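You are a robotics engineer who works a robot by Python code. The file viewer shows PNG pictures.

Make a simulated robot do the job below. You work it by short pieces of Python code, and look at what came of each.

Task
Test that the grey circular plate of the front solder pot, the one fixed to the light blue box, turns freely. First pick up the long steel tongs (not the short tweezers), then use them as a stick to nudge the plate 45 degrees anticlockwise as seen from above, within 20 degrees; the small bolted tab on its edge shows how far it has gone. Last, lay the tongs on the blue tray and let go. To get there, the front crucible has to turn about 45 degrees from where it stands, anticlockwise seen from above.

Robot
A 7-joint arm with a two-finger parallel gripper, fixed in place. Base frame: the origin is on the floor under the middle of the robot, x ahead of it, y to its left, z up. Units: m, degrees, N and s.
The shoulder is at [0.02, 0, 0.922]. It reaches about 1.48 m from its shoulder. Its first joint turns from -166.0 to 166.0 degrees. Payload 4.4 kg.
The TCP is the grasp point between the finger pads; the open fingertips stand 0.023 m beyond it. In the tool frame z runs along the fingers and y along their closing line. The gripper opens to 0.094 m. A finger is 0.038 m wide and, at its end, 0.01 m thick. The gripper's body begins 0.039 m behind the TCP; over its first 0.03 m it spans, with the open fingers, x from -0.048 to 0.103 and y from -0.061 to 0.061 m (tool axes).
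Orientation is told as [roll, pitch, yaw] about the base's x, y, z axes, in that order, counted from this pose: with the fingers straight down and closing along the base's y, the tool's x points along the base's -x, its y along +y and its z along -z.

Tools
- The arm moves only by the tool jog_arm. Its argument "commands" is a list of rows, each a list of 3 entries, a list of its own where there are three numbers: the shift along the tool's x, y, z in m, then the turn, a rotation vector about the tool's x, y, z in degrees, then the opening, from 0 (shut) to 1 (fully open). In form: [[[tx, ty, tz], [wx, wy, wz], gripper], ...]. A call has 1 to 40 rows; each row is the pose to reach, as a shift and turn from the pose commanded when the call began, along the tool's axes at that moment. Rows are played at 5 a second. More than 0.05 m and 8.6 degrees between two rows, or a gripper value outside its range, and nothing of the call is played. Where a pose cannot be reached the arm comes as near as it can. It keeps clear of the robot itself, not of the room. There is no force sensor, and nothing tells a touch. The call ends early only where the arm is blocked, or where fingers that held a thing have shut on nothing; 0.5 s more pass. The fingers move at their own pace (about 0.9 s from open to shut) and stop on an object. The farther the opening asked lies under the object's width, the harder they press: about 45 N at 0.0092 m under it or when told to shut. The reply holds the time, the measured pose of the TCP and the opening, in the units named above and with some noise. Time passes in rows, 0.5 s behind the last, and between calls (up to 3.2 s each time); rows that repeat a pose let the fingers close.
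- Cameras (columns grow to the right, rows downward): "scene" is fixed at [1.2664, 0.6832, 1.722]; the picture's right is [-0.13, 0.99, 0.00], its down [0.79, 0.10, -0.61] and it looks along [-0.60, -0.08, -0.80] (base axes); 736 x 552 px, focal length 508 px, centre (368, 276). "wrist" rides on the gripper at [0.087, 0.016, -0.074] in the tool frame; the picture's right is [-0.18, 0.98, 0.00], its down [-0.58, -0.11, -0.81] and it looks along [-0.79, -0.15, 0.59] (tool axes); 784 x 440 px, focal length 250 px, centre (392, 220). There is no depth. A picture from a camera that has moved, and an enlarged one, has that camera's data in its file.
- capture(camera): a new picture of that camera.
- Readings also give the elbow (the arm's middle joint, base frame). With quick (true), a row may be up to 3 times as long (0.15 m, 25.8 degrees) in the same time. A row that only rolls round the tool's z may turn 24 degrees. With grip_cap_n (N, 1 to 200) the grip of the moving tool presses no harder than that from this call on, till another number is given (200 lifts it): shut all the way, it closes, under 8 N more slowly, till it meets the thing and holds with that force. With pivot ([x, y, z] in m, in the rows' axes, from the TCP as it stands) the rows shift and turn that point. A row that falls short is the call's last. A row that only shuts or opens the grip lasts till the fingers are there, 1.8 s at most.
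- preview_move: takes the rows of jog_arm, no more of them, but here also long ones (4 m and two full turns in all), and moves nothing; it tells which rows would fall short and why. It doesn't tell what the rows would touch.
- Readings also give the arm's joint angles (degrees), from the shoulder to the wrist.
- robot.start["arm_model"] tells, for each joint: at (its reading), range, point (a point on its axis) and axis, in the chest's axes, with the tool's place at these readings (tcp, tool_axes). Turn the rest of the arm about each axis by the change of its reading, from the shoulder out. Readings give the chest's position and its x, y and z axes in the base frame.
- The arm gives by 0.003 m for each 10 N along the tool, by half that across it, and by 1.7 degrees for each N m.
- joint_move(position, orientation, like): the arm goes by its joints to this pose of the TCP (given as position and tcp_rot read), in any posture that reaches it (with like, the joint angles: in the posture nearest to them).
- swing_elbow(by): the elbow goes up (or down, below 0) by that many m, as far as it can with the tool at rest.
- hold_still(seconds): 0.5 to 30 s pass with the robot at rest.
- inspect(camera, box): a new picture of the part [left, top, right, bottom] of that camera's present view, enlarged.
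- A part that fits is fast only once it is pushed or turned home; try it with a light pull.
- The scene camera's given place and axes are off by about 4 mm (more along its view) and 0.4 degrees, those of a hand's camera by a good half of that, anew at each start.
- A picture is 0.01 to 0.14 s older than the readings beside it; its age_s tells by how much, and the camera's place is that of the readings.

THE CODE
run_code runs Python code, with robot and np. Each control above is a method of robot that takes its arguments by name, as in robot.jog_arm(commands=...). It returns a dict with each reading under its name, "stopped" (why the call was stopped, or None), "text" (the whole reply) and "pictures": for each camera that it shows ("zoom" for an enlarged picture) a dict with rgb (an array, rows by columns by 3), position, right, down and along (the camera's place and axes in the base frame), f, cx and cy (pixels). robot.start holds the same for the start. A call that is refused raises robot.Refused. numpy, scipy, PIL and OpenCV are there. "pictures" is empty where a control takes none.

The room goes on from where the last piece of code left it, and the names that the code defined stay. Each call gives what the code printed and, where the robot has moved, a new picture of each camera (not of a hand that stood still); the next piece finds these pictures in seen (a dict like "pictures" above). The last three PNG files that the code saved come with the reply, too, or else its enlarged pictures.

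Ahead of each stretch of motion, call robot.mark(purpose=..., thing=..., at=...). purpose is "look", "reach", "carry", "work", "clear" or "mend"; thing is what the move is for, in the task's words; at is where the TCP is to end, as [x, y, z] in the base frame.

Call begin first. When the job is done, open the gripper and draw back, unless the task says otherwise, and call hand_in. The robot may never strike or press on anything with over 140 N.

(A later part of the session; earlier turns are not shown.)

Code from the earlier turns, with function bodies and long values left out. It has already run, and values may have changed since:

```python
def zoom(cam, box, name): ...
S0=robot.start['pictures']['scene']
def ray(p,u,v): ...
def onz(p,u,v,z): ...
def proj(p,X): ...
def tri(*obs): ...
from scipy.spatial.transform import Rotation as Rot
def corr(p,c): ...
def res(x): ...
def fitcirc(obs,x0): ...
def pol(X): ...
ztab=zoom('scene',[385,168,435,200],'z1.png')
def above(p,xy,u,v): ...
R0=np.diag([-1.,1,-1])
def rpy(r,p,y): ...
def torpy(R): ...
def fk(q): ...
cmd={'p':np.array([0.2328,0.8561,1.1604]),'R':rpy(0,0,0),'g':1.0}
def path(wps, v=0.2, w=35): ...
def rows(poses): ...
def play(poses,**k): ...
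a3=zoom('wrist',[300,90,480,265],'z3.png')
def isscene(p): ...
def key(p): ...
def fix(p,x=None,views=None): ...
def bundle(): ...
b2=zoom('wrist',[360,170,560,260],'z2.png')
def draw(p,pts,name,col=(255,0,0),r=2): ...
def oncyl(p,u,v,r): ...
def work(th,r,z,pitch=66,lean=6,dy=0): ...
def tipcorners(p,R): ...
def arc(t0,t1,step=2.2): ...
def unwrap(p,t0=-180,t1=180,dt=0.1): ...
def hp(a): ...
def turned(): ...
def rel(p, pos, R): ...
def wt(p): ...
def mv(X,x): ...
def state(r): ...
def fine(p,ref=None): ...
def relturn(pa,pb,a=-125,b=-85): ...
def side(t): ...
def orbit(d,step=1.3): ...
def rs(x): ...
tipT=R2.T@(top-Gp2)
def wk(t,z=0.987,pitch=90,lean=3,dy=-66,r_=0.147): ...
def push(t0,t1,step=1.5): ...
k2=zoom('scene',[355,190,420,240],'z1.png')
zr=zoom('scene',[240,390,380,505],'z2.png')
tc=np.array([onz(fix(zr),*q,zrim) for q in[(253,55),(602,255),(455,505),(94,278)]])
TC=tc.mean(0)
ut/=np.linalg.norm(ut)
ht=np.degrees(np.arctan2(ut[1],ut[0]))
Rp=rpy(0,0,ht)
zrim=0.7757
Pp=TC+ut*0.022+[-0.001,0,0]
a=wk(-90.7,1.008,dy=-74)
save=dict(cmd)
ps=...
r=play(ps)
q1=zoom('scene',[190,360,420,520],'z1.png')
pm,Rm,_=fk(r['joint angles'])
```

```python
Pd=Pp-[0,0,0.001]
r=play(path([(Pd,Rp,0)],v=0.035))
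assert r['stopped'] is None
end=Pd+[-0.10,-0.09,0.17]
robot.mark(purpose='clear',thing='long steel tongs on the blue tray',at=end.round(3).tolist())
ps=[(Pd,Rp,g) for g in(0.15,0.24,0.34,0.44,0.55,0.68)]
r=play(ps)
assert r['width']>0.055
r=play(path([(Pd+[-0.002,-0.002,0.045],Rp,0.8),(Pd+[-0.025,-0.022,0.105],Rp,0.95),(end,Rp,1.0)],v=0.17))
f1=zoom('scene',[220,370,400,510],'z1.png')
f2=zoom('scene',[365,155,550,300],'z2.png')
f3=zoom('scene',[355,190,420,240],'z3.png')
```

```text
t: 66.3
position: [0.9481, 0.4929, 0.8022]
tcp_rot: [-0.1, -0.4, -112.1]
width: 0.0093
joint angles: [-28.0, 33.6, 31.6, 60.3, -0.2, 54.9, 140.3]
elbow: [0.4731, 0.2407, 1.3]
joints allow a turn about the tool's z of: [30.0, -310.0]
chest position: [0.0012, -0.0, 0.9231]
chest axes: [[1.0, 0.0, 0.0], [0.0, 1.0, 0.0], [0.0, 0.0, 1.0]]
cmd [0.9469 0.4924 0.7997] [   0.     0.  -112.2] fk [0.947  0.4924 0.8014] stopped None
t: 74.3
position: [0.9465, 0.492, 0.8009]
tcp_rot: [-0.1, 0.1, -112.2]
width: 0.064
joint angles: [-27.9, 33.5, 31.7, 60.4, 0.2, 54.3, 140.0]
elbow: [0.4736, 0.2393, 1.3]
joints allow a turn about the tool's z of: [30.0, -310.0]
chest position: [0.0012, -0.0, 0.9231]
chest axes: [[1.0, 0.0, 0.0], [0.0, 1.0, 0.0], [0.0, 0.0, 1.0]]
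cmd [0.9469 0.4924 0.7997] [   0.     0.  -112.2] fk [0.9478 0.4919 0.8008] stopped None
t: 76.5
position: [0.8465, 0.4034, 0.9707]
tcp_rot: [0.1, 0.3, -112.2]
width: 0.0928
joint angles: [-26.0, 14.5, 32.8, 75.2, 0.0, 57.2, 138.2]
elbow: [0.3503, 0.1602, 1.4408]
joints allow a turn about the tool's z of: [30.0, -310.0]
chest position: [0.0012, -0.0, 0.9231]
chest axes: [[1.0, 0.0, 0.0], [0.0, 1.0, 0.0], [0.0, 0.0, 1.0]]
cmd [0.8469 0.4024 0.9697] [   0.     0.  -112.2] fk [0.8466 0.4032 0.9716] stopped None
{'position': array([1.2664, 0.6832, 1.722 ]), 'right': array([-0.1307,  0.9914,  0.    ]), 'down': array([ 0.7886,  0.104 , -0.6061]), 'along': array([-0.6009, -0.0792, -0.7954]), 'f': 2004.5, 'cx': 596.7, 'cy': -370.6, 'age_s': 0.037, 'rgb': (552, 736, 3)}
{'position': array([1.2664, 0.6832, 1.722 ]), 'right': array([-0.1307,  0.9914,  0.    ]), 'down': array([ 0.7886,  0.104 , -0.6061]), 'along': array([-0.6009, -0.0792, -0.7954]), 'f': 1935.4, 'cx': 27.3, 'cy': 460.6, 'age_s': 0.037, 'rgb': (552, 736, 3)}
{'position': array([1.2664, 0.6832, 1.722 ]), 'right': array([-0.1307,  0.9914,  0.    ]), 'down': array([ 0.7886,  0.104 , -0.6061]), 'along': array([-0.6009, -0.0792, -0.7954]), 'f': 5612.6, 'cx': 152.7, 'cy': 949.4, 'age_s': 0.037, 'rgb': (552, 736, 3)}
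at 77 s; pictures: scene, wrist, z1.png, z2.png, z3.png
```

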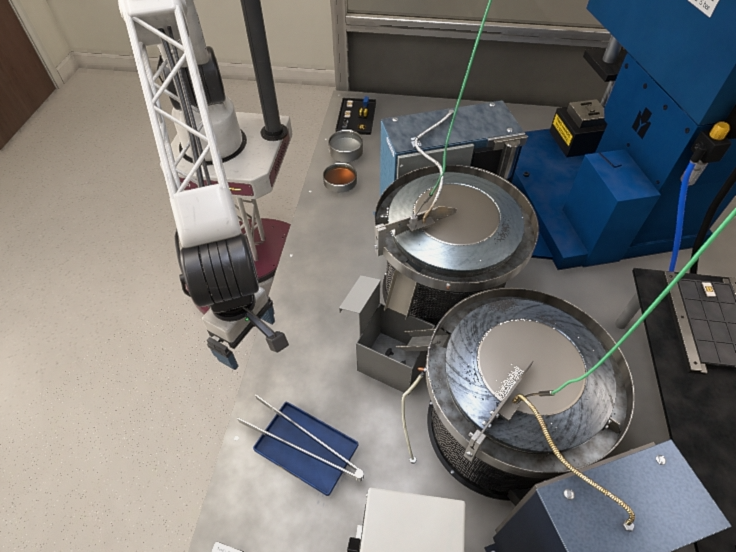

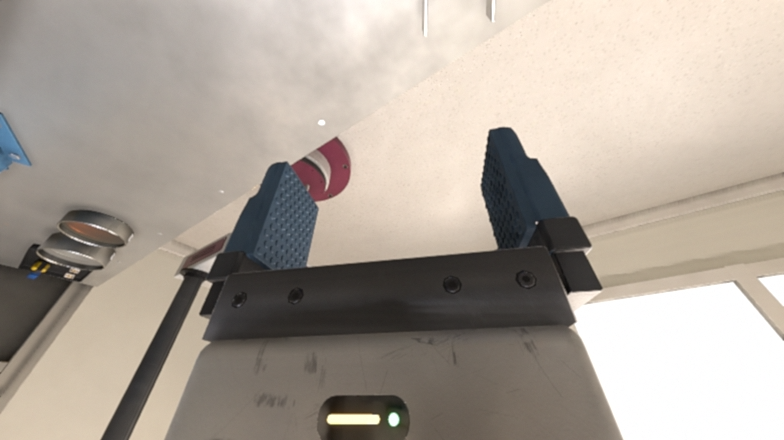

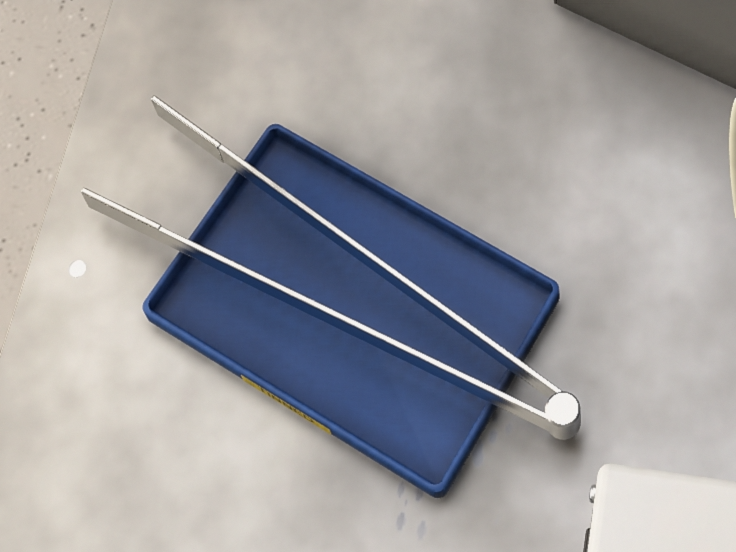

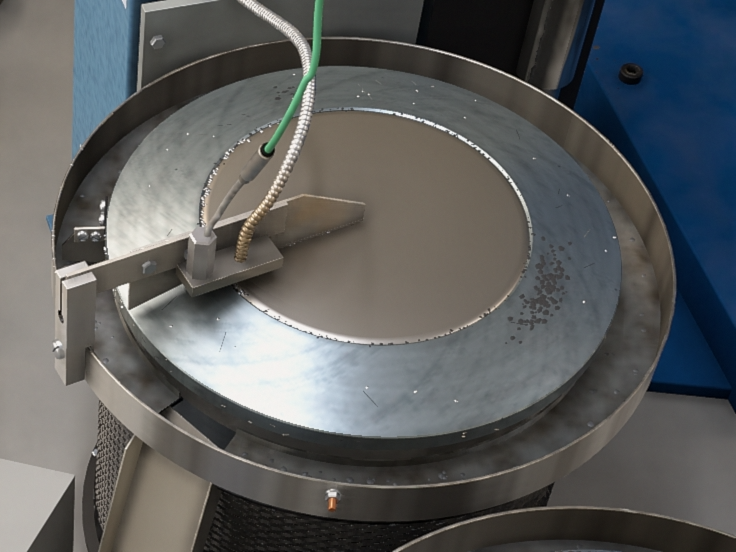

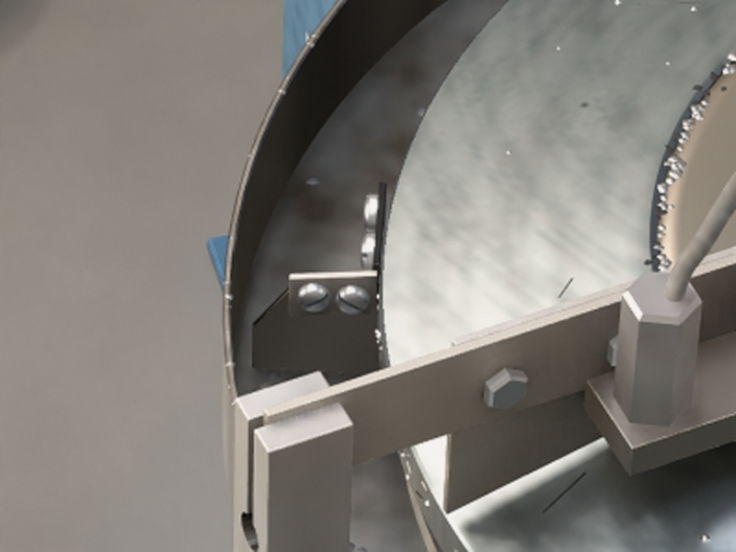

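Request:
hand_in()

```text
Handed in.
```

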